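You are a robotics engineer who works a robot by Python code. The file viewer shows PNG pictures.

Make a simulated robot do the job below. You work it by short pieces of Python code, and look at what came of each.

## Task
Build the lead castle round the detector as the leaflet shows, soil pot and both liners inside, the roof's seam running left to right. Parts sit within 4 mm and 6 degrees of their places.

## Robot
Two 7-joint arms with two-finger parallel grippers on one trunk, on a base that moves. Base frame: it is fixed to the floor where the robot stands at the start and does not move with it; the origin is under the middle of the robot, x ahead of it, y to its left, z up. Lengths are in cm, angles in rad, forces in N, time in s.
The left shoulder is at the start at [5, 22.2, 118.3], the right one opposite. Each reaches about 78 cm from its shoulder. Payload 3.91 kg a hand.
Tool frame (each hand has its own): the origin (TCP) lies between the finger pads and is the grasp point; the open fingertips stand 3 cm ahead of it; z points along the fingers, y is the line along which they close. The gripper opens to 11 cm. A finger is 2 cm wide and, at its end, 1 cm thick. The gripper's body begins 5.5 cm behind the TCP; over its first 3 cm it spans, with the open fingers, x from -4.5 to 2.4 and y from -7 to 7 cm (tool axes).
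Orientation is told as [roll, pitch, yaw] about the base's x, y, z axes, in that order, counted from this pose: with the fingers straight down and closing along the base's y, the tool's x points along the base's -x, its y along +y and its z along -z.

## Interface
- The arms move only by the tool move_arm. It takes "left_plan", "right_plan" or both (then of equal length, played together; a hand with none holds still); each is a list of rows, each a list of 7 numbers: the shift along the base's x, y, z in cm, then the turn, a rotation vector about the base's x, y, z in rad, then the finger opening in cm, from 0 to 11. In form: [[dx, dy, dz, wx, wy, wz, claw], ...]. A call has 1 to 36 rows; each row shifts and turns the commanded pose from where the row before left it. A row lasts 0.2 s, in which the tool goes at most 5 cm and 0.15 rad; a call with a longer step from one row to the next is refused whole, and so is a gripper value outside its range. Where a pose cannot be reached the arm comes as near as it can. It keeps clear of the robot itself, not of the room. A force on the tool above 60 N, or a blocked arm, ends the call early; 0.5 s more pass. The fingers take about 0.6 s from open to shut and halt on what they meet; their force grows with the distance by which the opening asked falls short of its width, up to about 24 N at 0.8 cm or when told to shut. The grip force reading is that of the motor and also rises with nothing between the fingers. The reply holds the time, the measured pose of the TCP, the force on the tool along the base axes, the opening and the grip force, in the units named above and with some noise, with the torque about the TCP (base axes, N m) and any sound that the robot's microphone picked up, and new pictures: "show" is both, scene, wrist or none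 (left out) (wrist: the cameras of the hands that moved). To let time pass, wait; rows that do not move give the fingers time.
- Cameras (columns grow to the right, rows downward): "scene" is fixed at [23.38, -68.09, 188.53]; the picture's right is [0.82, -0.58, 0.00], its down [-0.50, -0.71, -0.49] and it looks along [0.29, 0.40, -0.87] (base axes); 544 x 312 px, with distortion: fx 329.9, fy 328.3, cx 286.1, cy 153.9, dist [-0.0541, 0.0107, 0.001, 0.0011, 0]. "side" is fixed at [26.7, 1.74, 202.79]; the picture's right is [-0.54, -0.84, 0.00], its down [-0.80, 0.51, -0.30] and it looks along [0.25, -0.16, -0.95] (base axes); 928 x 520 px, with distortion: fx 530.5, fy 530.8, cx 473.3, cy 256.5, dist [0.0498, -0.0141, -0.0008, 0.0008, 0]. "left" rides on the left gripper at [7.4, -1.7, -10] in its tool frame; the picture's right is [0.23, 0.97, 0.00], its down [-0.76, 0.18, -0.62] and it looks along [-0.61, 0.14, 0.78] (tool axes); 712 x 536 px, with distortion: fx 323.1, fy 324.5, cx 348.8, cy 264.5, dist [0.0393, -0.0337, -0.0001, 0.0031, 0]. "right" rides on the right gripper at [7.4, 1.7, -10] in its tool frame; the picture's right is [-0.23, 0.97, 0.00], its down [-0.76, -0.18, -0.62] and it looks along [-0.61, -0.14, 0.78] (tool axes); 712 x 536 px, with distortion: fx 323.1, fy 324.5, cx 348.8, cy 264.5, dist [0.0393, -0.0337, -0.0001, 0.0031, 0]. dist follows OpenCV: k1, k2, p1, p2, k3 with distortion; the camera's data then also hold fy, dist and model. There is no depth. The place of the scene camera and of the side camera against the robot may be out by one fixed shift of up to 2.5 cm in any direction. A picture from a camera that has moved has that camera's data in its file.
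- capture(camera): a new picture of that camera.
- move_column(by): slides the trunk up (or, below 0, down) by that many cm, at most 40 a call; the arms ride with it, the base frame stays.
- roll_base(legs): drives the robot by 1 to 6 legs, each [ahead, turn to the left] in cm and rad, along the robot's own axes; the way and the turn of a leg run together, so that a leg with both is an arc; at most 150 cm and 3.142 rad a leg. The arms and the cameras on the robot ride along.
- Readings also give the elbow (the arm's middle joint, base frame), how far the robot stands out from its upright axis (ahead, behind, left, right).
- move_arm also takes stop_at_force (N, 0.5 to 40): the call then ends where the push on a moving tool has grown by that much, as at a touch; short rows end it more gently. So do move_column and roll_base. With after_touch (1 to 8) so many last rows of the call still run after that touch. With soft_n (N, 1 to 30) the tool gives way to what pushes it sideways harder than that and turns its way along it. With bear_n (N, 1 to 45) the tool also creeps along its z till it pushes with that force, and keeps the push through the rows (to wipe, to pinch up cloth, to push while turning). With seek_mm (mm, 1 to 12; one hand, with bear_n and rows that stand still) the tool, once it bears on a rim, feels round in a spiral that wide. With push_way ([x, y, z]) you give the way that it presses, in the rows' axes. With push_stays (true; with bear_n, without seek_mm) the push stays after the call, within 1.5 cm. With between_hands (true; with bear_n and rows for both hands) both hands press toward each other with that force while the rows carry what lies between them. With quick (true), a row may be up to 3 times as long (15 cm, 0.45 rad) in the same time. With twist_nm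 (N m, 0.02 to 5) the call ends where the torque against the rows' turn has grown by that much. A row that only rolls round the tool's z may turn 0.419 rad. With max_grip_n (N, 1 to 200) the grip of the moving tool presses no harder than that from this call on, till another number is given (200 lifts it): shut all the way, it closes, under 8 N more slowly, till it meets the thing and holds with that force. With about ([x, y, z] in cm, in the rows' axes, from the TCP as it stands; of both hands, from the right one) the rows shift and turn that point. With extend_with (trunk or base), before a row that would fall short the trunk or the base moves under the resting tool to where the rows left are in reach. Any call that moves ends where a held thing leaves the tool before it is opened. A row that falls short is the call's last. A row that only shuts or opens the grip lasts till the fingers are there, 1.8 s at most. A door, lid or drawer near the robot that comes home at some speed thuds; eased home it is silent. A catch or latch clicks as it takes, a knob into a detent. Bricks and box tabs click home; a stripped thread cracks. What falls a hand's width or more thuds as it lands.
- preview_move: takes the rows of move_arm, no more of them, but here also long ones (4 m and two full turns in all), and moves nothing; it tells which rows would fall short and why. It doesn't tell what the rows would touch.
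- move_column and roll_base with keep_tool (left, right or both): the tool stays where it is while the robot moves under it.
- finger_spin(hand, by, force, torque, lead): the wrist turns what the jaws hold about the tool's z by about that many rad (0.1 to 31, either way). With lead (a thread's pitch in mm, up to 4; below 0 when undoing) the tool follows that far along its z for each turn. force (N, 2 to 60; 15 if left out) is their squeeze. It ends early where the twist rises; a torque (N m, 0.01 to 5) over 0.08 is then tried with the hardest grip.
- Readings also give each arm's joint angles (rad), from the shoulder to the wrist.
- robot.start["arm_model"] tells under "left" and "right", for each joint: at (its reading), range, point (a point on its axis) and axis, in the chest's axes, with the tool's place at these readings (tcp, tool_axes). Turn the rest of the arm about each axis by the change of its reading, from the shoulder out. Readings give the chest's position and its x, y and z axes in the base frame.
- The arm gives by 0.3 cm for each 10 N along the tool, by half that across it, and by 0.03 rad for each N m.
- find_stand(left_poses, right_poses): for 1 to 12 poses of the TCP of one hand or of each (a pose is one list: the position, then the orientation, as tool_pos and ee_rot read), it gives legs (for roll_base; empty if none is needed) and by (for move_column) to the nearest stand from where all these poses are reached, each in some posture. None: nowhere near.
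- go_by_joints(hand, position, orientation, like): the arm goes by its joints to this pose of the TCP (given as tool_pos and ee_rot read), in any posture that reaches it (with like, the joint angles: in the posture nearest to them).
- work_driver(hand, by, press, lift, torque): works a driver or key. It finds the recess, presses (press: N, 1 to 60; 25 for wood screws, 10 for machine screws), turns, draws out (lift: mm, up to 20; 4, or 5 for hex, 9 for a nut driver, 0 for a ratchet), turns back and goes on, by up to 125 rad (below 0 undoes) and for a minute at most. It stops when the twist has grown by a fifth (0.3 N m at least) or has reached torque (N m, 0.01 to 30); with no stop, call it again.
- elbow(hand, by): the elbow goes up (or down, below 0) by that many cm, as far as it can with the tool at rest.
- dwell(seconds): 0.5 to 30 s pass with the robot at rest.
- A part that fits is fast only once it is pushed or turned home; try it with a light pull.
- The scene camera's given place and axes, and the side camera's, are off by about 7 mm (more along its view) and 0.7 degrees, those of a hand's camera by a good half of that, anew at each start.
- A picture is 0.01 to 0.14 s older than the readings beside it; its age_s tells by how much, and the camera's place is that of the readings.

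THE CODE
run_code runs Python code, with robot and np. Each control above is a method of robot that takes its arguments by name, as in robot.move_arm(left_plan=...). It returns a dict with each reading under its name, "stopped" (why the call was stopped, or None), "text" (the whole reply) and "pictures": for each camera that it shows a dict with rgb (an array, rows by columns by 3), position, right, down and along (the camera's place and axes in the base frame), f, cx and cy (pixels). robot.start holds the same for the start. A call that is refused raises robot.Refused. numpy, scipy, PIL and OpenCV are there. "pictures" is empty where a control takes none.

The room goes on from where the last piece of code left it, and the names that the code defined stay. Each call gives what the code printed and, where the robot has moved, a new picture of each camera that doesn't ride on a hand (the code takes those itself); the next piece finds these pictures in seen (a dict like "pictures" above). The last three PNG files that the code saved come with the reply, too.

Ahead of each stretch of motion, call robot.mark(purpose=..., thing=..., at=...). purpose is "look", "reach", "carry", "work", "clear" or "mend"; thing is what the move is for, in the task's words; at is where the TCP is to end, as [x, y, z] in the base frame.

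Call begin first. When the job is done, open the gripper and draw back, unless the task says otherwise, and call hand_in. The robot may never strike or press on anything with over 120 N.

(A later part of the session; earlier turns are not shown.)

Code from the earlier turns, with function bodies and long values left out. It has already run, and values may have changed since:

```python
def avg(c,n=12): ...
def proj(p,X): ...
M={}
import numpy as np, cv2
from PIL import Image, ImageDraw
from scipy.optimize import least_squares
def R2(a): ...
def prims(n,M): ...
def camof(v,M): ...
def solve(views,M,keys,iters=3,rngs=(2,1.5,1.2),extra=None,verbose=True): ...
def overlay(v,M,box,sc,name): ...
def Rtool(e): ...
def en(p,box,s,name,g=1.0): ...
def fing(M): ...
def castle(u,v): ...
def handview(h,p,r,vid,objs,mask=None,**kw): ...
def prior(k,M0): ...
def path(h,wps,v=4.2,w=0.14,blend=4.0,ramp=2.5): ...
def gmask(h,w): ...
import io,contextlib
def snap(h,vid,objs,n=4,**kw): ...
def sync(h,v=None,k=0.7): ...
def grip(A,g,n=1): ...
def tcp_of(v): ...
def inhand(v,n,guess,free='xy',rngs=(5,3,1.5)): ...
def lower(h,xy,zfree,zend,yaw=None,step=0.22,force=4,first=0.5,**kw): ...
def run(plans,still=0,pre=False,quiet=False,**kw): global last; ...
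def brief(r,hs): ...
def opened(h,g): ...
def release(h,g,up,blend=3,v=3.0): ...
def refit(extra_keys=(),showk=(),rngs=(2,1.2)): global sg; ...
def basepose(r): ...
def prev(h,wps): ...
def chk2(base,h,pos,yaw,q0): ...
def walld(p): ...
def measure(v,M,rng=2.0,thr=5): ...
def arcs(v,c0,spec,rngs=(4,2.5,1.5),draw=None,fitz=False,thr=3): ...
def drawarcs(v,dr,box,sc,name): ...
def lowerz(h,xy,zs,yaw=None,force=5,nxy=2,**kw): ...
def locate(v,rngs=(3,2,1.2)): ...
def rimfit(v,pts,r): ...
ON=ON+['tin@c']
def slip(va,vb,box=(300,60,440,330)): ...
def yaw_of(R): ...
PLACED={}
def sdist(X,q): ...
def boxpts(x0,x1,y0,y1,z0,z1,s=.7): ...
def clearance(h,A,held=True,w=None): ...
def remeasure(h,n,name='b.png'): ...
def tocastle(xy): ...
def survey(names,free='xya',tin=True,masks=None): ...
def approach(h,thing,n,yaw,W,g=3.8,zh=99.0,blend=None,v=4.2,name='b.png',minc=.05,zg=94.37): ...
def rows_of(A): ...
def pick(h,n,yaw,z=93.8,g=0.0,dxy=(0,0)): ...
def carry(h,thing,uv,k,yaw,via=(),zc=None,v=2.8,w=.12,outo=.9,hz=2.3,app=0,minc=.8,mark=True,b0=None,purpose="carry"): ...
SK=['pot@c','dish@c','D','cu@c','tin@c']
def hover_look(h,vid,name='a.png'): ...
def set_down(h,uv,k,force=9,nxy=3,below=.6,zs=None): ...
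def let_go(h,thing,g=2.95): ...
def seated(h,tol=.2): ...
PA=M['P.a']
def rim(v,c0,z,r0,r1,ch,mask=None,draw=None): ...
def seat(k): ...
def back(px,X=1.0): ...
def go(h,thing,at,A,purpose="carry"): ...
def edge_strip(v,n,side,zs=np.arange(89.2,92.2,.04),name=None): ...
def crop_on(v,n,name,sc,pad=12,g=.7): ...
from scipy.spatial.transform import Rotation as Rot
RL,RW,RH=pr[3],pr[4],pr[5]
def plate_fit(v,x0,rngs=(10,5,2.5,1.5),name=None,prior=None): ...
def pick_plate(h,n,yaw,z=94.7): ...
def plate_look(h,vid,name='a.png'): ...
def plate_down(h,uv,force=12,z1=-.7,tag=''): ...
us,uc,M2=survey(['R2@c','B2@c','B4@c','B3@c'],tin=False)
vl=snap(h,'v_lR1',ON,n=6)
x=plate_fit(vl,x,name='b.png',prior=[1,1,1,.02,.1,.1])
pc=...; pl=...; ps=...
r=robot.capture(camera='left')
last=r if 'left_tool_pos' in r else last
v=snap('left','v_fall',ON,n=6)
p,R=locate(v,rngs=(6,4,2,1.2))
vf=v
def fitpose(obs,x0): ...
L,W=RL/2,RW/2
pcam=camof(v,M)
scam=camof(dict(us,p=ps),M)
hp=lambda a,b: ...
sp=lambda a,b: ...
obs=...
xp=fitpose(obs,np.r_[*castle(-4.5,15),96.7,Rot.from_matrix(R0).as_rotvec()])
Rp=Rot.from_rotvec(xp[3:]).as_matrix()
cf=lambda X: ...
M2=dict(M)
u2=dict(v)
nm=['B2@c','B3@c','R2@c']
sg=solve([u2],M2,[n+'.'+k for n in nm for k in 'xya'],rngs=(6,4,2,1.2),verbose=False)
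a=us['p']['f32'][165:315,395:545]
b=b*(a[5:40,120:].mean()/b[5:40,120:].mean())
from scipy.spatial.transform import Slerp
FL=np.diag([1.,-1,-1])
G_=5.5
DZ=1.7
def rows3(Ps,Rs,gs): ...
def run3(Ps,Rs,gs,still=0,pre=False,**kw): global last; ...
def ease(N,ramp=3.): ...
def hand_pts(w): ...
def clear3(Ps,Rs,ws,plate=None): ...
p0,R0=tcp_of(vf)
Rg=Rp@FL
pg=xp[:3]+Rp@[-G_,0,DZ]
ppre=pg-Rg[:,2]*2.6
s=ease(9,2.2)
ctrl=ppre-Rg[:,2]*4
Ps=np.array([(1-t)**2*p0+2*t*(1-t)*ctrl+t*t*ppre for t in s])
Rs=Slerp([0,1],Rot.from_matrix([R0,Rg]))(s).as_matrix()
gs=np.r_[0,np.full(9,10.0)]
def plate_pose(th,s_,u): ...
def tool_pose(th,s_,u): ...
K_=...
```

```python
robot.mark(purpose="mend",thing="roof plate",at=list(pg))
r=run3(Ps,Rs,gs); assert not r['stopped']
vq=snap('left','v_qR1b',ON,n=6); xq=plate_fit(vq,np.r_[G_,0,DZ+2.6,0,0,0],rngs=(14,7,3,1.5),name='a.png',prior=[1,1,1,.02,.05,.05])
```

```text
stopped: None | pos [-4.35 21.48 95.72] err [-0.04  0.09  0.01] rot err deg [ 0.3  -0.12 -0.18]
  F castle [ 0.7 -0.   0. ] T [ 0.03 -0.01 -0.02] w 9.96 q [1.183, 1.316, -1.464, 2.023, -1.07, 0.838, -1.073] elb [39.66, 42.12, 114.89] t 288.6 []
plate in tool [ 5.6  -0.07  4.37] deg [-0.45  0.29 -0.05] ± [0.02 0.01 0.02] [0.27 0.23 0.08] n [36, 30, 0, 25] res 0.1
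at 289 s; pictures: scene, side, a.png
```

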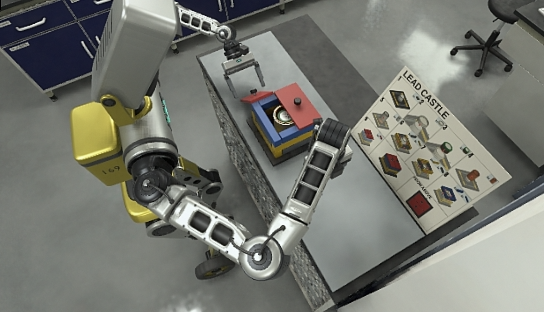

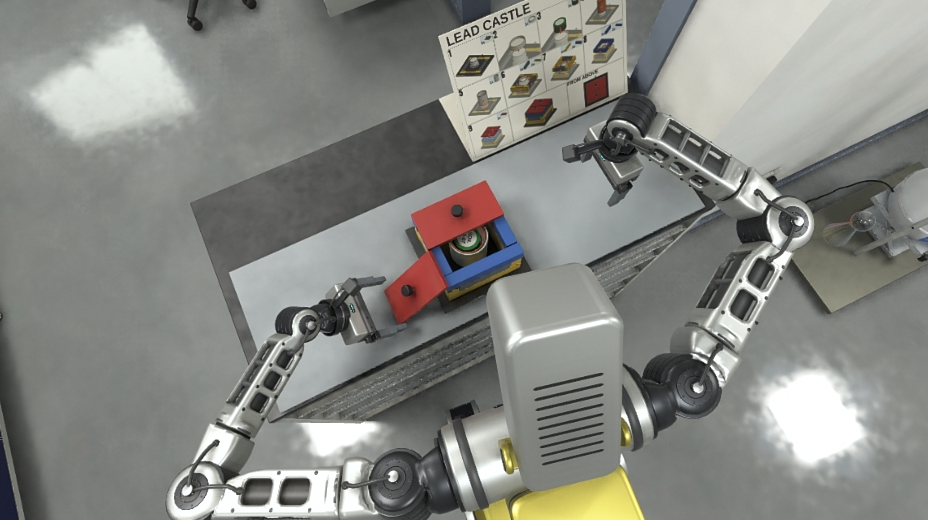

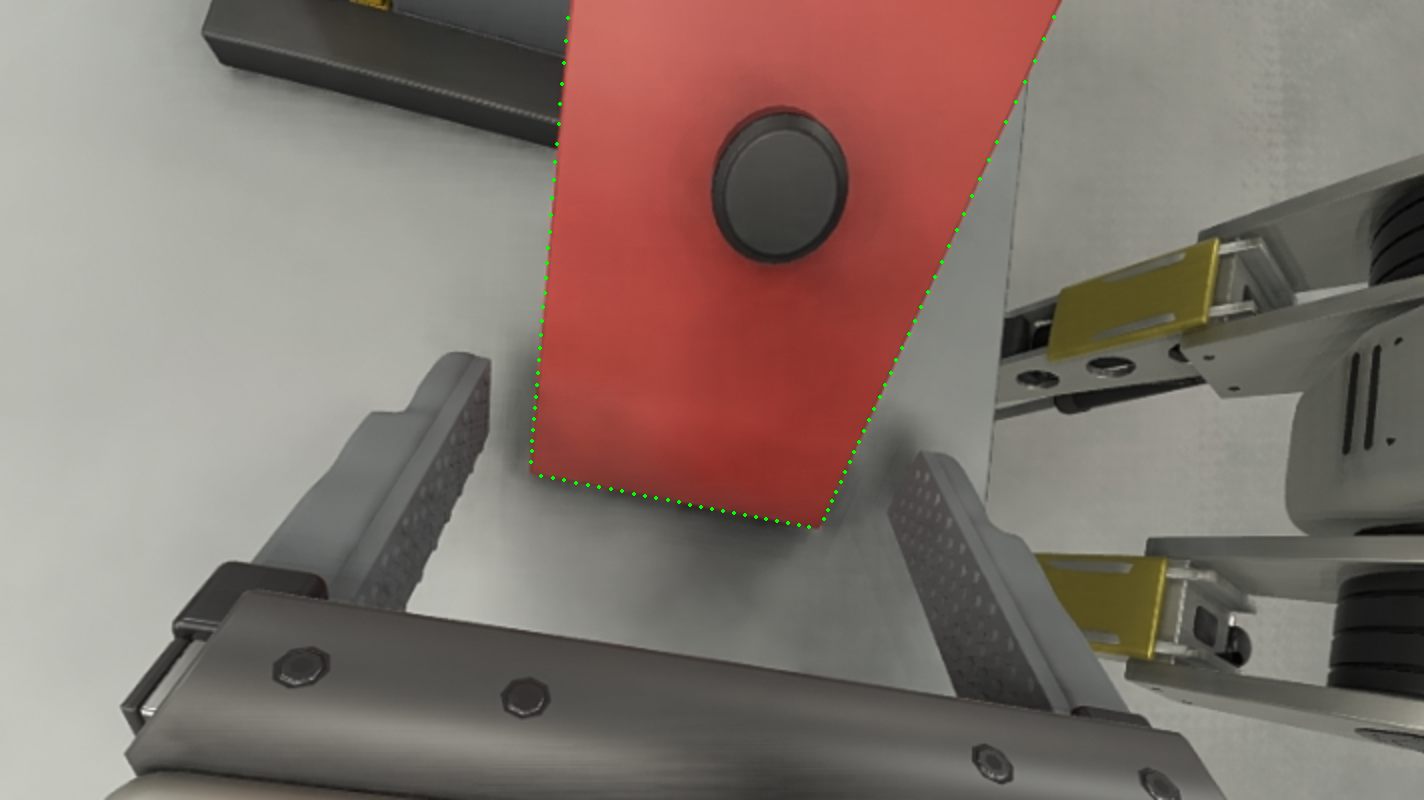

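```python
R0=Rtool(last['left_ee_rot']); p0=np.array(last['left_tool_pos'],float)
p1=p0+R0@(xq[:3]-[G_,0,DZ]); R1_=R0@Rot.from_rotvec(xq[3:]*[.6,.6,1]).as_matrix()
s=np.r_[ease(3,1.5),1,1]; Ps=p0+s[:,None]*(p1-p0); Rs=Slerp([0,1],Rot.from_matrix([R0,R1_]))(np.clip(s,0,1)).as_matrix()
r=run3(Ps,Rs,[10,10,10,10,10,0],still=2); assert not r['stopped']
vg=snap('left','v_gR1b',ON,n=6); xg=plate_fit(vg,np.r_[G_,0,DZ,0,0,0],rngs=(10,5,2.5,1.5),name='a.png',prior=[1,1,1,.02,.05,.05])
def plate_now(x):
    R=Rtool(last['left_ee_rot']); p=np.array(last['left_tool_pos'],float); c=p+R@x[:3]; Rq=R@Rot.from_rotvec(x[3:]).as_matrix()@FL; Q=R2(-PA)@Rq
    print('plate centre',cf(c),'pitch',round(np.degrees(np.arcsin(Q[2,0])),1),'seam side up',round(np.degrees(np.arcsin(Q[2,1])),2),'yaw',round(np.degrees(np.arctan2(Q[1,1],Q[0,1])),2),'nose bottom: seam',cf(c+Rq@[8.5,4.2,-1]),'outer',cf(c+Rq@[8.5,-4.2,-1])); return c,Rq
c_,Rq=plate_now(xg)
```

```text
stopped: None | pos [-4.15 19.43 93.89] err [ 0.11 -0.05 -0.08] rot err deg [-0.39  0.17  0.13]
  F castle [-0.1 -0.4  0.1] T [0.05 0.07 0.01] w 8.41 q [1.154, 1.246, -1.484, 2.004, -1.112, 0.787, -1.051] elb [41.47, 41.31, 113.74] t 291.1 []
plate in tool [ 5.44 -0.02  1.72] deg [ 0.03 -0.08 -0.33] ± [0.04 0.01 0.01] [0.23 0.28 0.13] n [25, 17, 0, 25] res 0.06
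plate centre [-4.16 14.47 96.71] pitch 47.1 seam side up -0.26 yaw -0.1 nose bottom: seam [  0.06   7.95 102.24] outer [ -8.34   7.96 102.28]
at 291 s; pictures: scene, side, a.png
```

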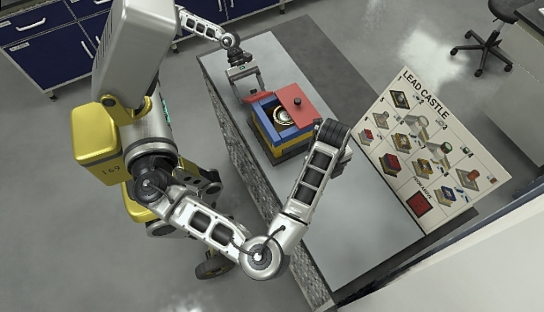

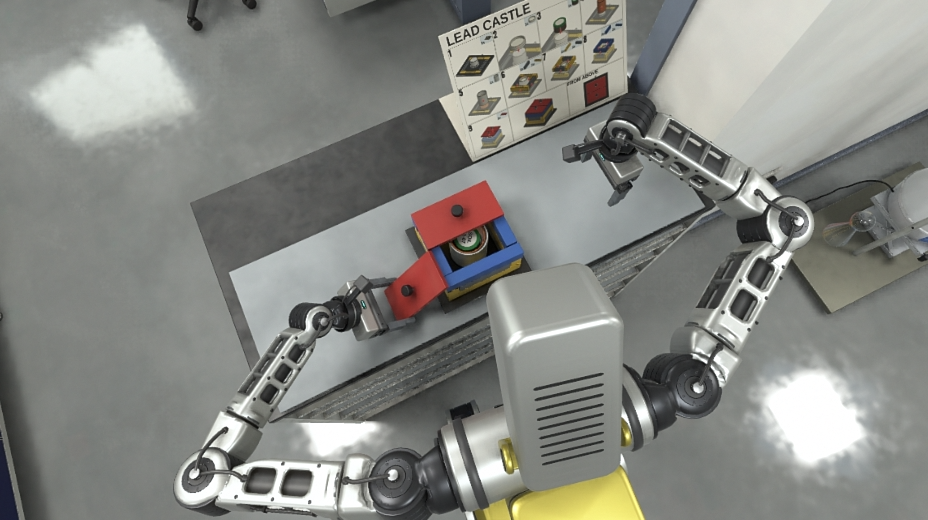

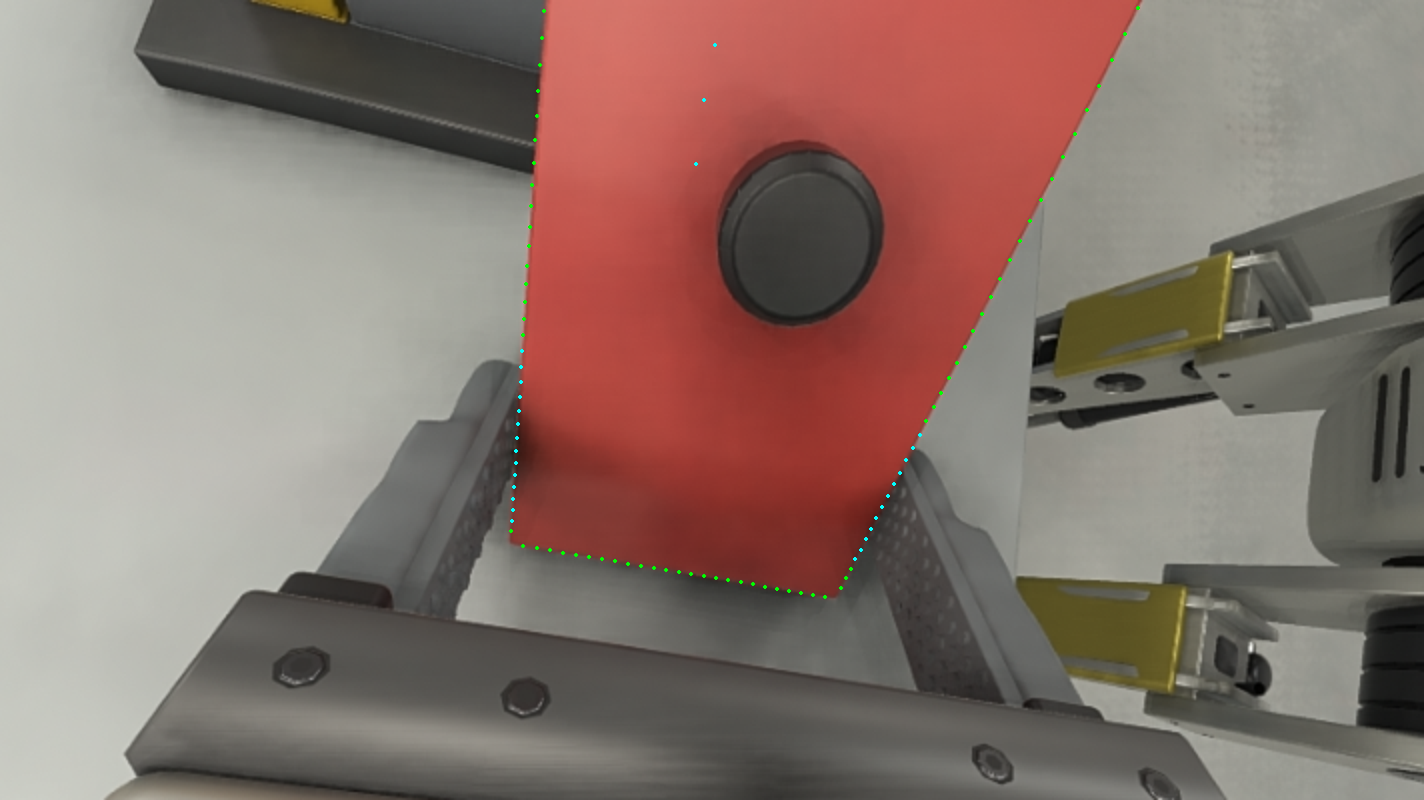

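```python
with contextlib.redirect_stdout(io.StringIO()): ps2=avg('side',10); pc2=avg('scene',10)
en(ps2,(380,225,470,330),11,'a.png',.8)
def diffpic(a,b,box,sc,name,k=2.5):
    a=a['f32'][box[1]:box[3],box[0]:box[2]]; b=b['f32'][box[1]:box[3],box[0]:box[2]]; b=b*np.median(a.mean(-1)/b.mean(-1))
    im=Image.fromarray(np.clip(128+k*(b-a),0,255).astype(np.uint8)); im.resize((im.width*sc,im.height*sc),Image.BICUBIC).save(name)
diffpic(pc,pc2,(230,75,300,125),14,'b.png'); diffpic(ps,ps2,(380,225,470,330),10,'c.png')
```

```text
at 291 s; pictures: a.png, b.png, c.png
```

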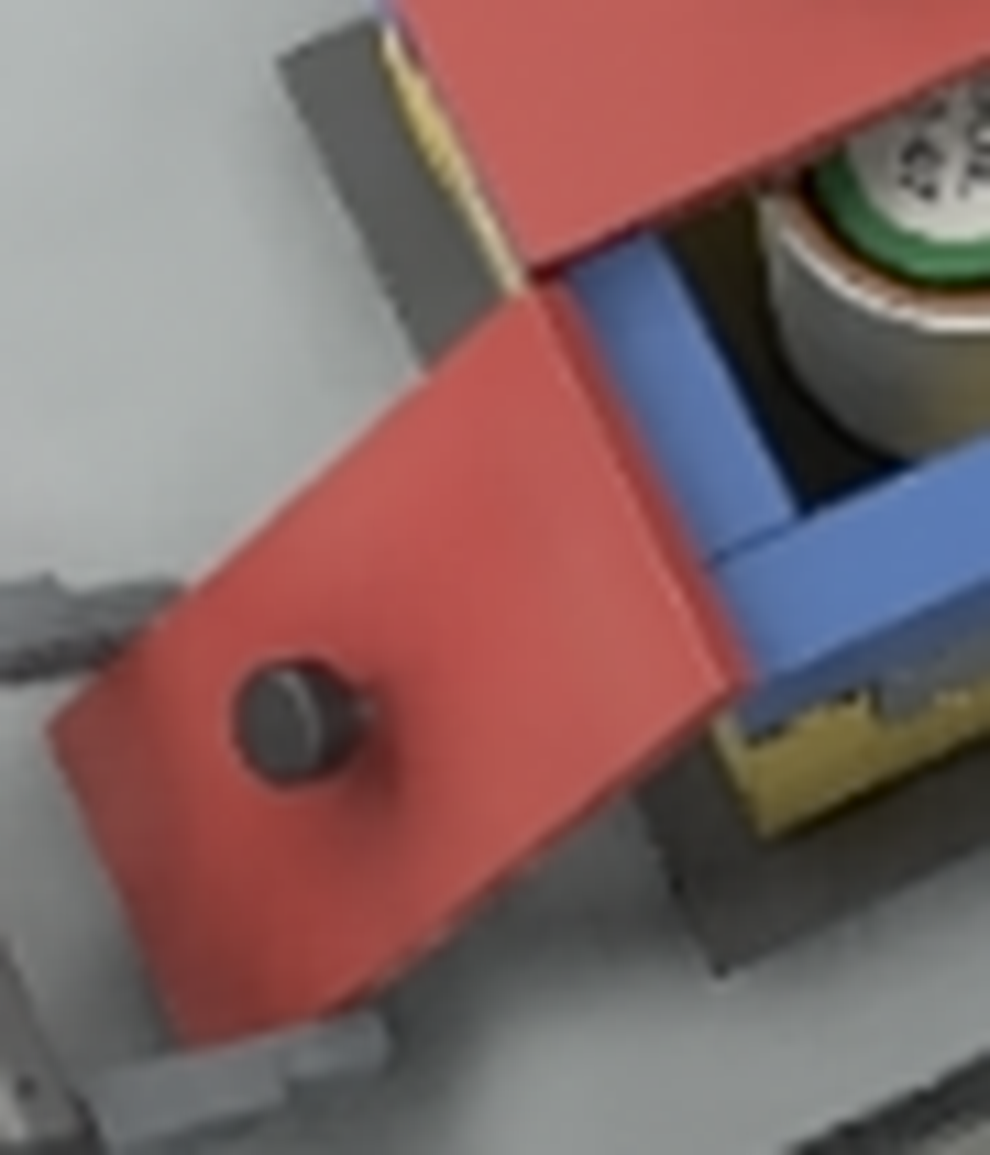

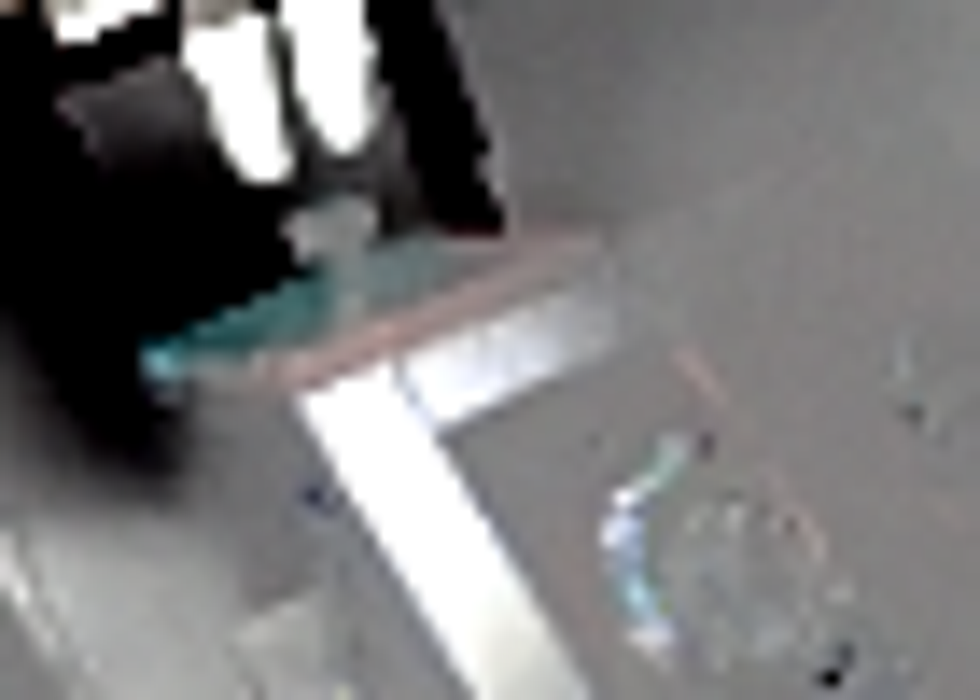

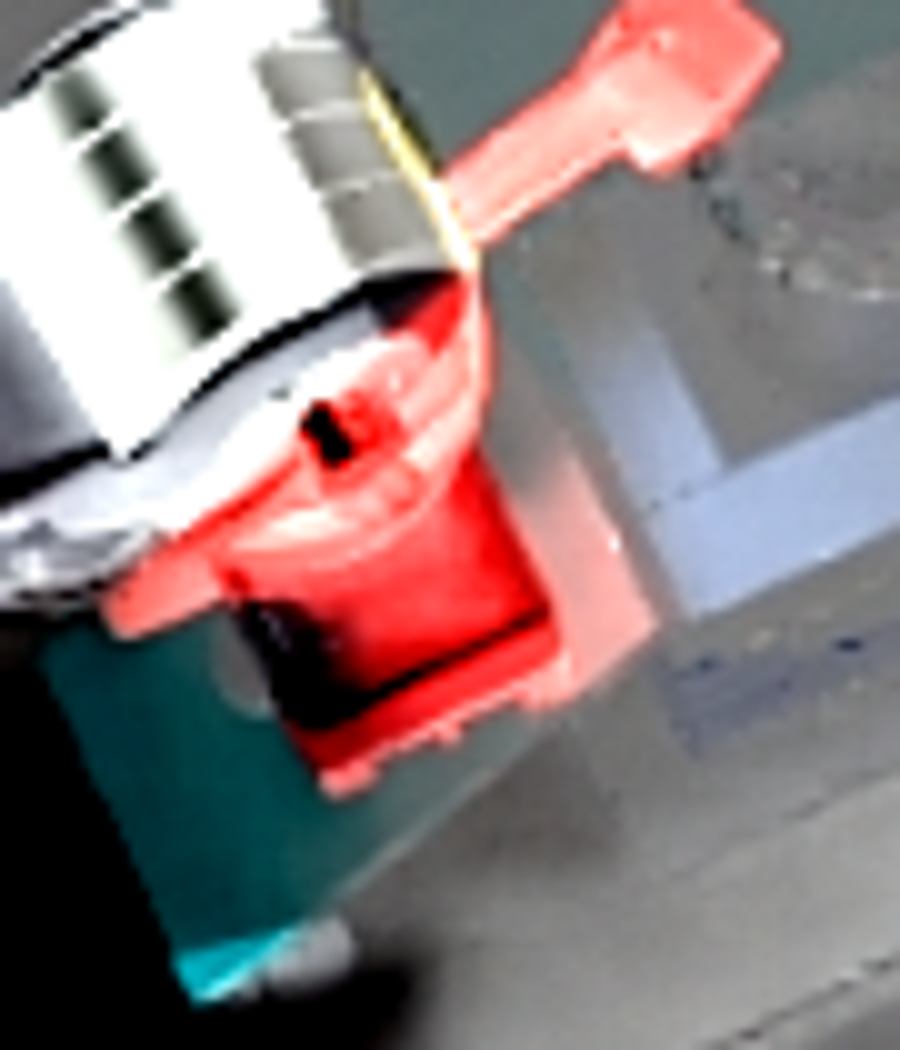

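```python
robot.mark(purpose="mend",thing="roof plate",at=list(tool_pose(-.03,16.92,-5.6)[0]))
def seq(keys,N,ramp=3.):
    keys=np.array(keys,float); P_=np.array([tool_pose(*k)[0] for k in keys]); S=np.r_[0,np.cumsum(np.linalg.norm(np.diff(P_,axis=0),axis=1))]
    Q=np.stack([np.interp(ease(N,ramp)*S[-1],S,keys[:,i]) for i in range(3)],1); T=[tool_pose(*q) for q in Q]
    return np.array([t[0] for t in T]),[t[1] for t in T],Q
th0=np.radians(47.05)
Ps,Rs,Q=seq([(th0,.7,-4.22),(th0-.08,1.05,-4.3),(.4,1.2,-4.45),(.12,1.35,-4.6)],16); print(np.array(rows3(Ps,Rs,np.zeros(len(Ps)))).round(2)[[0,1,2,3,8,15]])
r=run3(Ps,Rs,np.zeros(len(Ps)),still=2); assert not r['stopped']
vl=snap('left','v_lR1b',ON,n=6); x=plate_fit(vl,xg,rngs=(10,5,2.5,1.5),name='a.png',prior=[1,1,1,.02,.1,.05]); c_,Rq=plate_now(x)
with contextlib.redirect_stdout(io.StringIO()): ps2=avg('side',6); pc2=avg('scene',6)
en(ps2,(360,200,480,330),9,'b.png',.8); en(pc2,(215,50,320,150),10,'c.png',.8)
```

```text
[[-0.01  0.06  0.18  0.01 -0.    0.    0.  ]
 [-0.01  0.13  0.39  0.03 -0.    0.    0.  ]
 [-0.02  0.18  0.61  0.04 -0.    0.    0.  ]
 [ 0.01  0.32  0.62  0.05 -0.01 -0.    0.  ]
 [-0.01  0.15  0.67  0.05 -0.01 -0.    0.  ]
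 [-0.01 -0.02  0.18  0.01 -0.    0.    0.  ]]
stopped: stopped in row 11 (left hand): the held thing left the tool; the commanded pose is now the measured one | pos [-4.45 21.36 98.73] err [ 0.15  0.05 -4.32] rot err deg [-0.1  18.05  0.35]
  F castle [ 0.6  0.1 -0.5] T [ 0.01 -0.01  0.04] w 0.0 q [1.428, 1.189, -1.492, 2.108, -1.407, 1.183, -0.59] elb [43.46, 40.03, 116.64] t 293.6 []
Traceback (most recent call last):
  File "code135", line 8, in <module>
    r=run3(Ps,Rs,np.zeros(len(Ps)),still=2); assert not r['stopped']
                                                    ^^^^^^^^^^^^^^^^
AssertionError
at 294 s; pictures: scene, side
```

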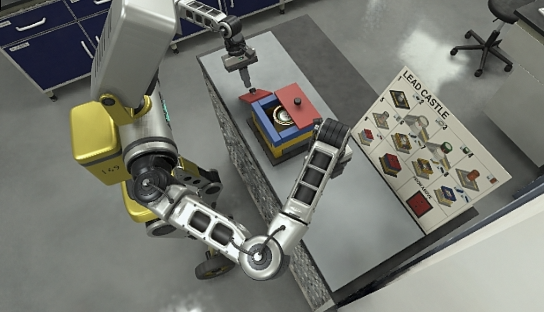

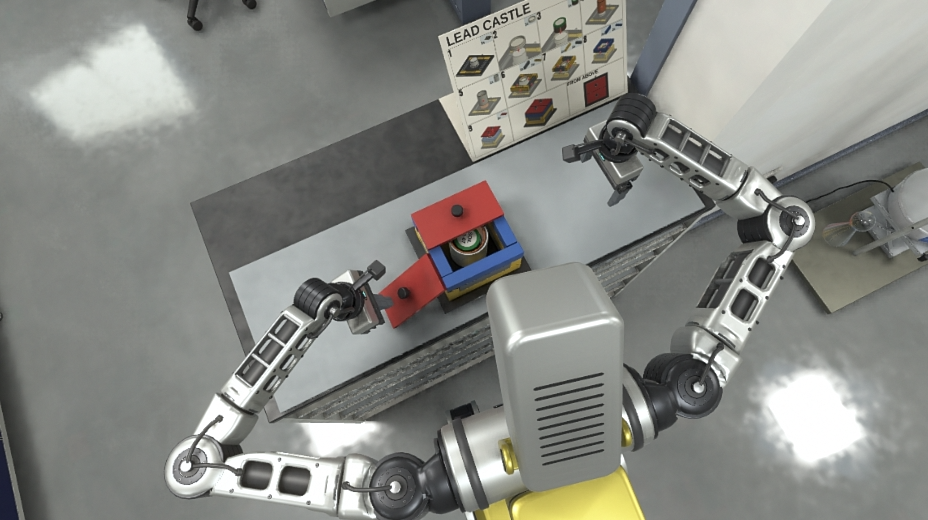

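```python
print(last['text'][-300:])
vf=snap('left','v_fall2',ON,n=6)
with contextlib.redirect_stdout(io.StringIO()): ps3=avg('side',10); pc3=avg('scene',10)
en(vf['p'],(0,0,712,400),2,'a.png',.8); en(ps3,(360,200,540,340),7,'b.png',.8); en(pc3,(215,60,330,175),10,'c.png',.8)
```

```text
ading: [14.66, -3.84, -0.229]
stands out: [51.1, 29.3, 55.4, 52.5]
chest position: [14.86, -3.96, 118.41]
chest axes: [[0.9741, -0.226, 0.0], [0.226, 0.9741, 0.0], [0.0, 0.0, 1.0]]
stops so far: 1
stopped in row 11 (left hand): the held thing left the tool; the commanded pose is now the measured one
at 294 s; pictures: a.png, b.png, c.png
```

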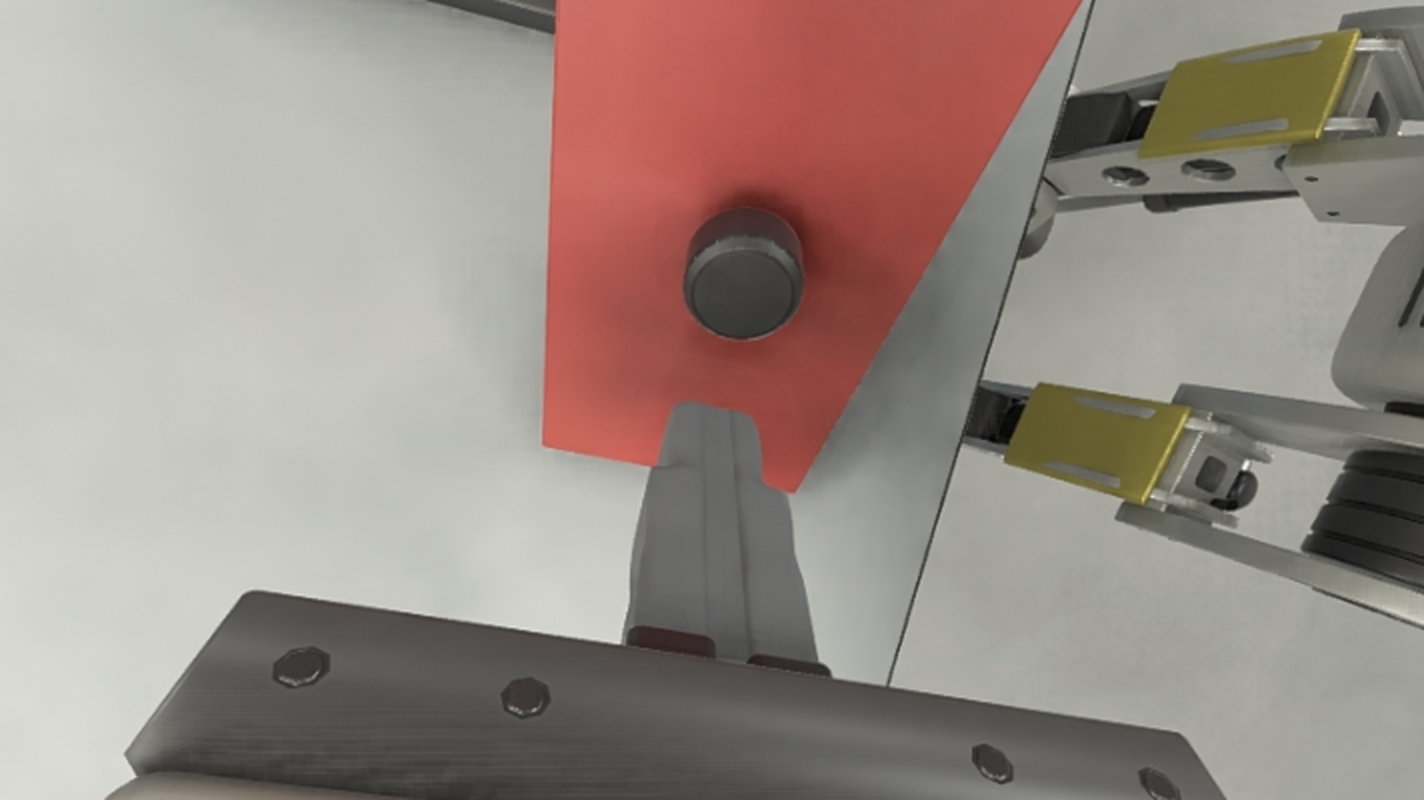

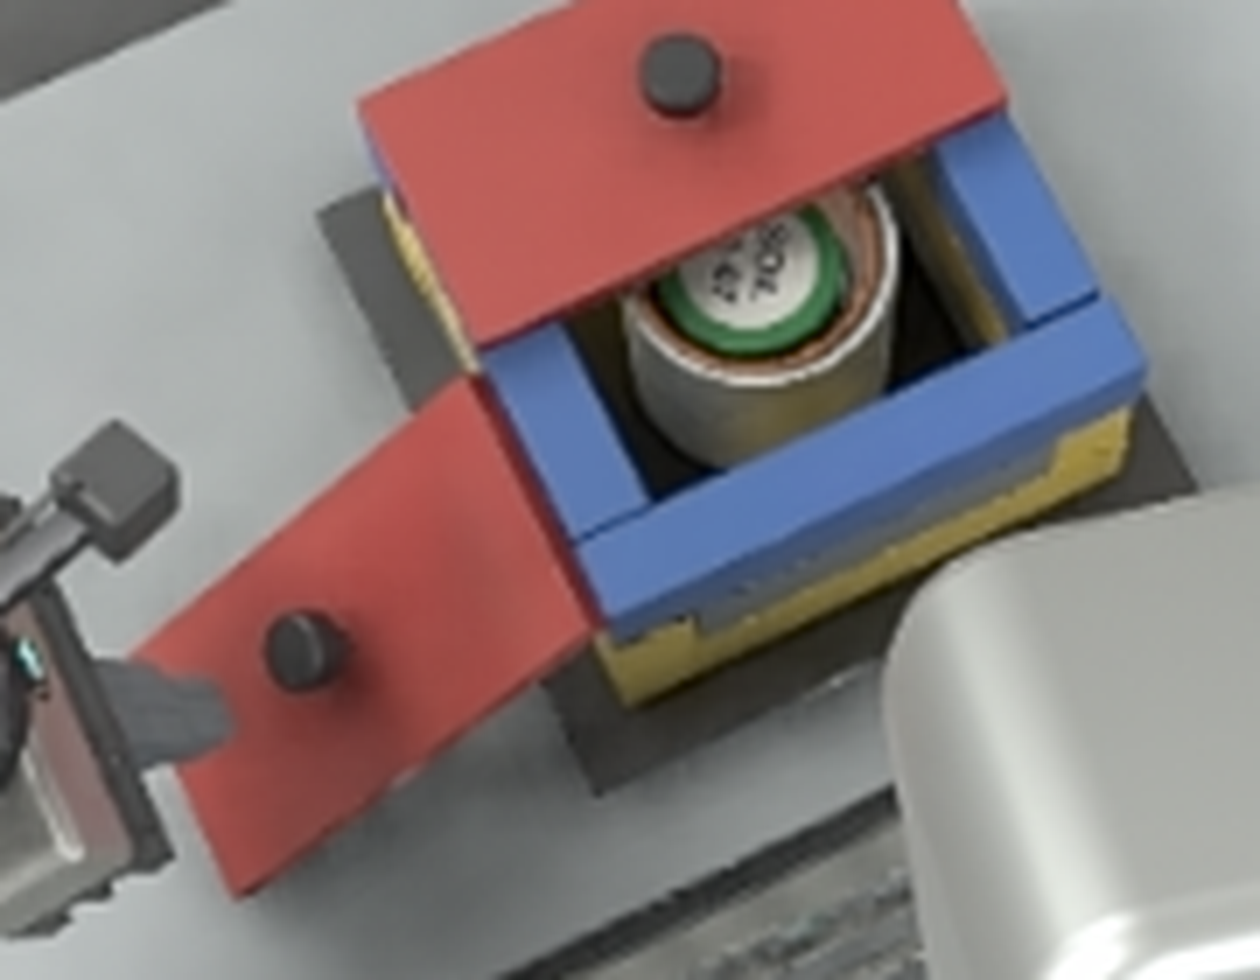

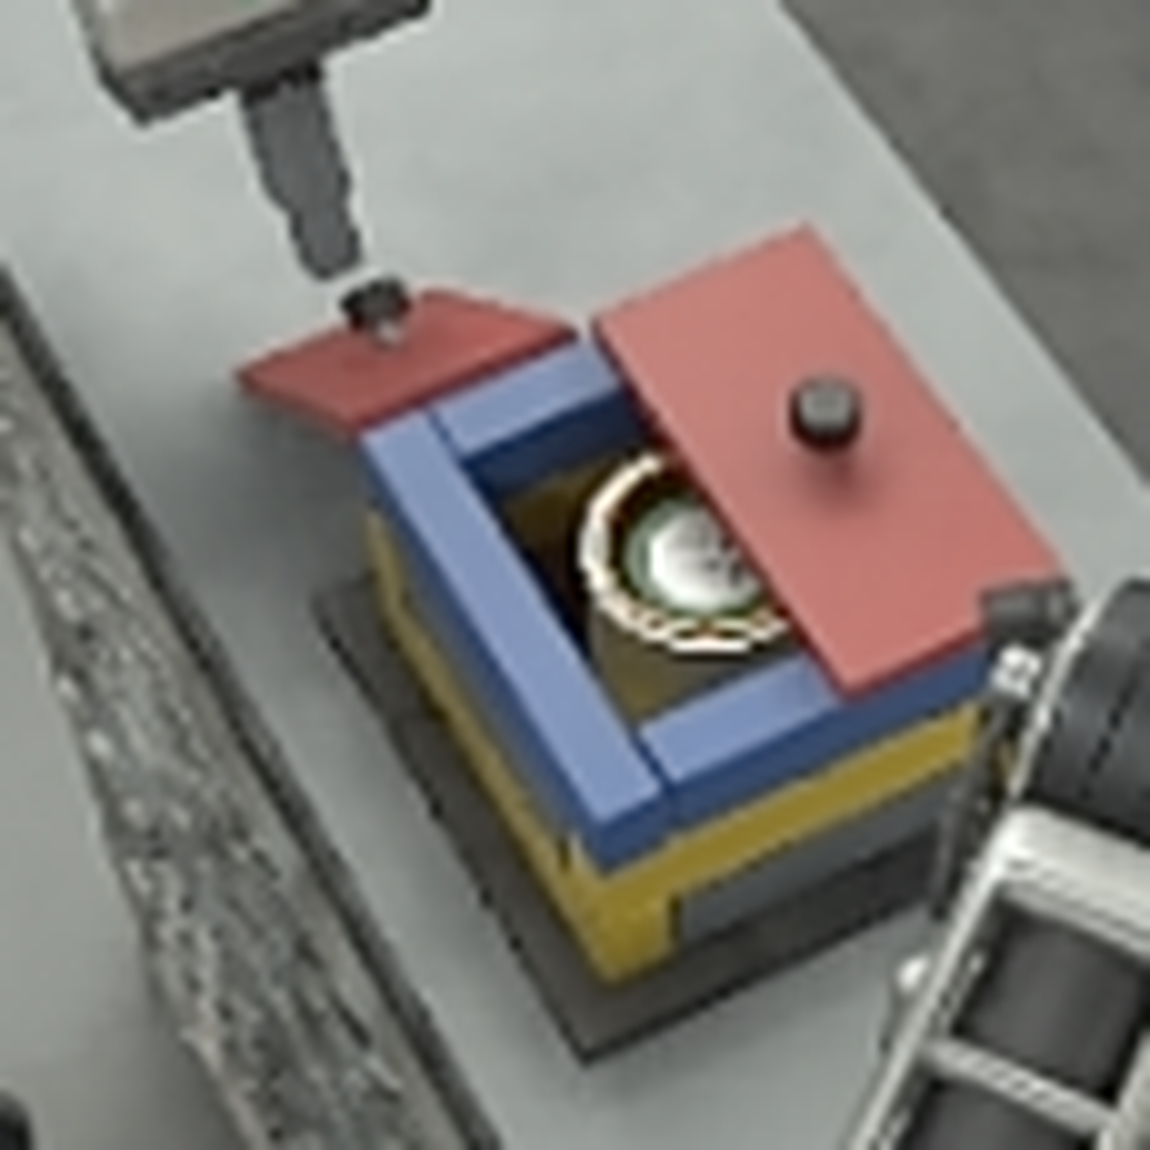

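```python
vf['skip']=[n for n in ON if n!='P']; pL,RL_=tcp_of(vf)
pcam=camof(vf,M); scam=camof(dict(us,p=ps3),M); ccam=camof(dict(uc,p=pc3),M)
sp=lambda a,b:np.array([360+a/7-.5,200+b/7-.5]); cp=lambda a,b:np.array([215+a/10-.5,60+b/10-.5])
obs=[(pcam,[-L,W,0],hp(543,446),1),(pcam,[-L,-W,0],hp(794,494),1),(scam,[L,W,0],sp(466,374),1),(scam,[L,-W,0],sp(590,622),1),(scam,[-L,-W,0],sp(238,892),1),(ccam,[-L,-W,0],cp(234,373),1),(ccam,[-L,W,0],cp(437,288),1),(ccam,[L,W,0],cp(572,324),1)]
xp=fitpose(obs,np.r_[*castle(-4.5,15.7),96,Rot.from_matrix(R2(PA-np.pi/2)@Rot.from_euler('y',-.68).as_matrix()).as_rotvec()]); Rp=Rot.from_rotvec(xp[3:]).as_matrix()
x0=np.r_[(xp[:3]-pL)@RL_,Rot.from_matrix(RL_.T@Rp@FL).as_rotvec()]; print(x0.round(2))
xq=plate_fit(vf,x0,rngs=(10,5,2.5,1.5),name='a.png',prior=[.5,.5,.5,.01,.03,.03])
c1=pL+RL_@xq[:3]; Rq=RL_@Rot.from_rotvec(xq[3:]).as_matrix()@FL
for c_,R_ in((xp[:3],Rp),(c1,Rq)):
    print('centre',cf(c_),'axes',(R2(-PA)@R_).T.round(3).tolist(),[cf(c_+R_@q).tolist() for q in([L,W,-1],[L,-W,-1],[-L,W,-1],[-L,-W,-1])])
b4=dict(us); diffpic(us['p'],ps3,(395,165,545,315),7,'b.png'); diffpic(uc['p'],pc3,(240,75,340,175),10,'c.png')
```

```text
residuals [-0.3 -0.1  0.3 -0.5 -0.2 -0.5 -0.   0.7 -1.1  1.3 -0.1 -0.3 -0.3 -0.1  0.6  0.2]
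[ 4.38 -0.27  4.89 -0.    0.29 -0.01]
plate in tool [ 4.33 -0.19  4.75] deg [ 0.01 17.19 -0.23] ± [0.05 0.01 0.03] [0.51 0.17 0.1 ] n [38, 34, 0, 8] res 0.06
centre [-4.2  15.37 96.13] axes [[0.005, -0.751, 0.66], [1.0, 0.0, -0.007], [0.005, 0.66, 0.751]] [[0.02, 8.33, 100.96], [-8.36, 8.33, 101.02], [-0.06, 21.09, 89.74], [-8.44, 21.09, 89.8]]
centre [-4.28 15.47 96.24] axes [[-0.003, -0.742, 0.67], [1.0, -0.006, -0.002], [0.005, 0.67, 0.742]] [[-0.12, 8.48, 101.18], [-8.5, 8.52, 101.2], [-0.07, 21.08, 89.79], [-8.45, 21.13, 89.81]]
code134:4: RuntimeWarning: invalid value encountered in divide
  a=a['f32'][box[1]:box[3],box[0]:box[2]]; b=b['f32'][box[1]:box[3],box[0]:box[2]]; b=b*np.median(a.mean(-1)/b.mean(-1))
code134:5: RuntimeWarning: invalid value encountered in cast
  im=Image.fromarray(np.clip(128+k*(b-a),0,255).astype(np.uint8)); im.resize((im.width*sc,im.height*sc),Image.BICUBIC).save(name)
at 294 s; pictures: a.png, b.png, c.png
```

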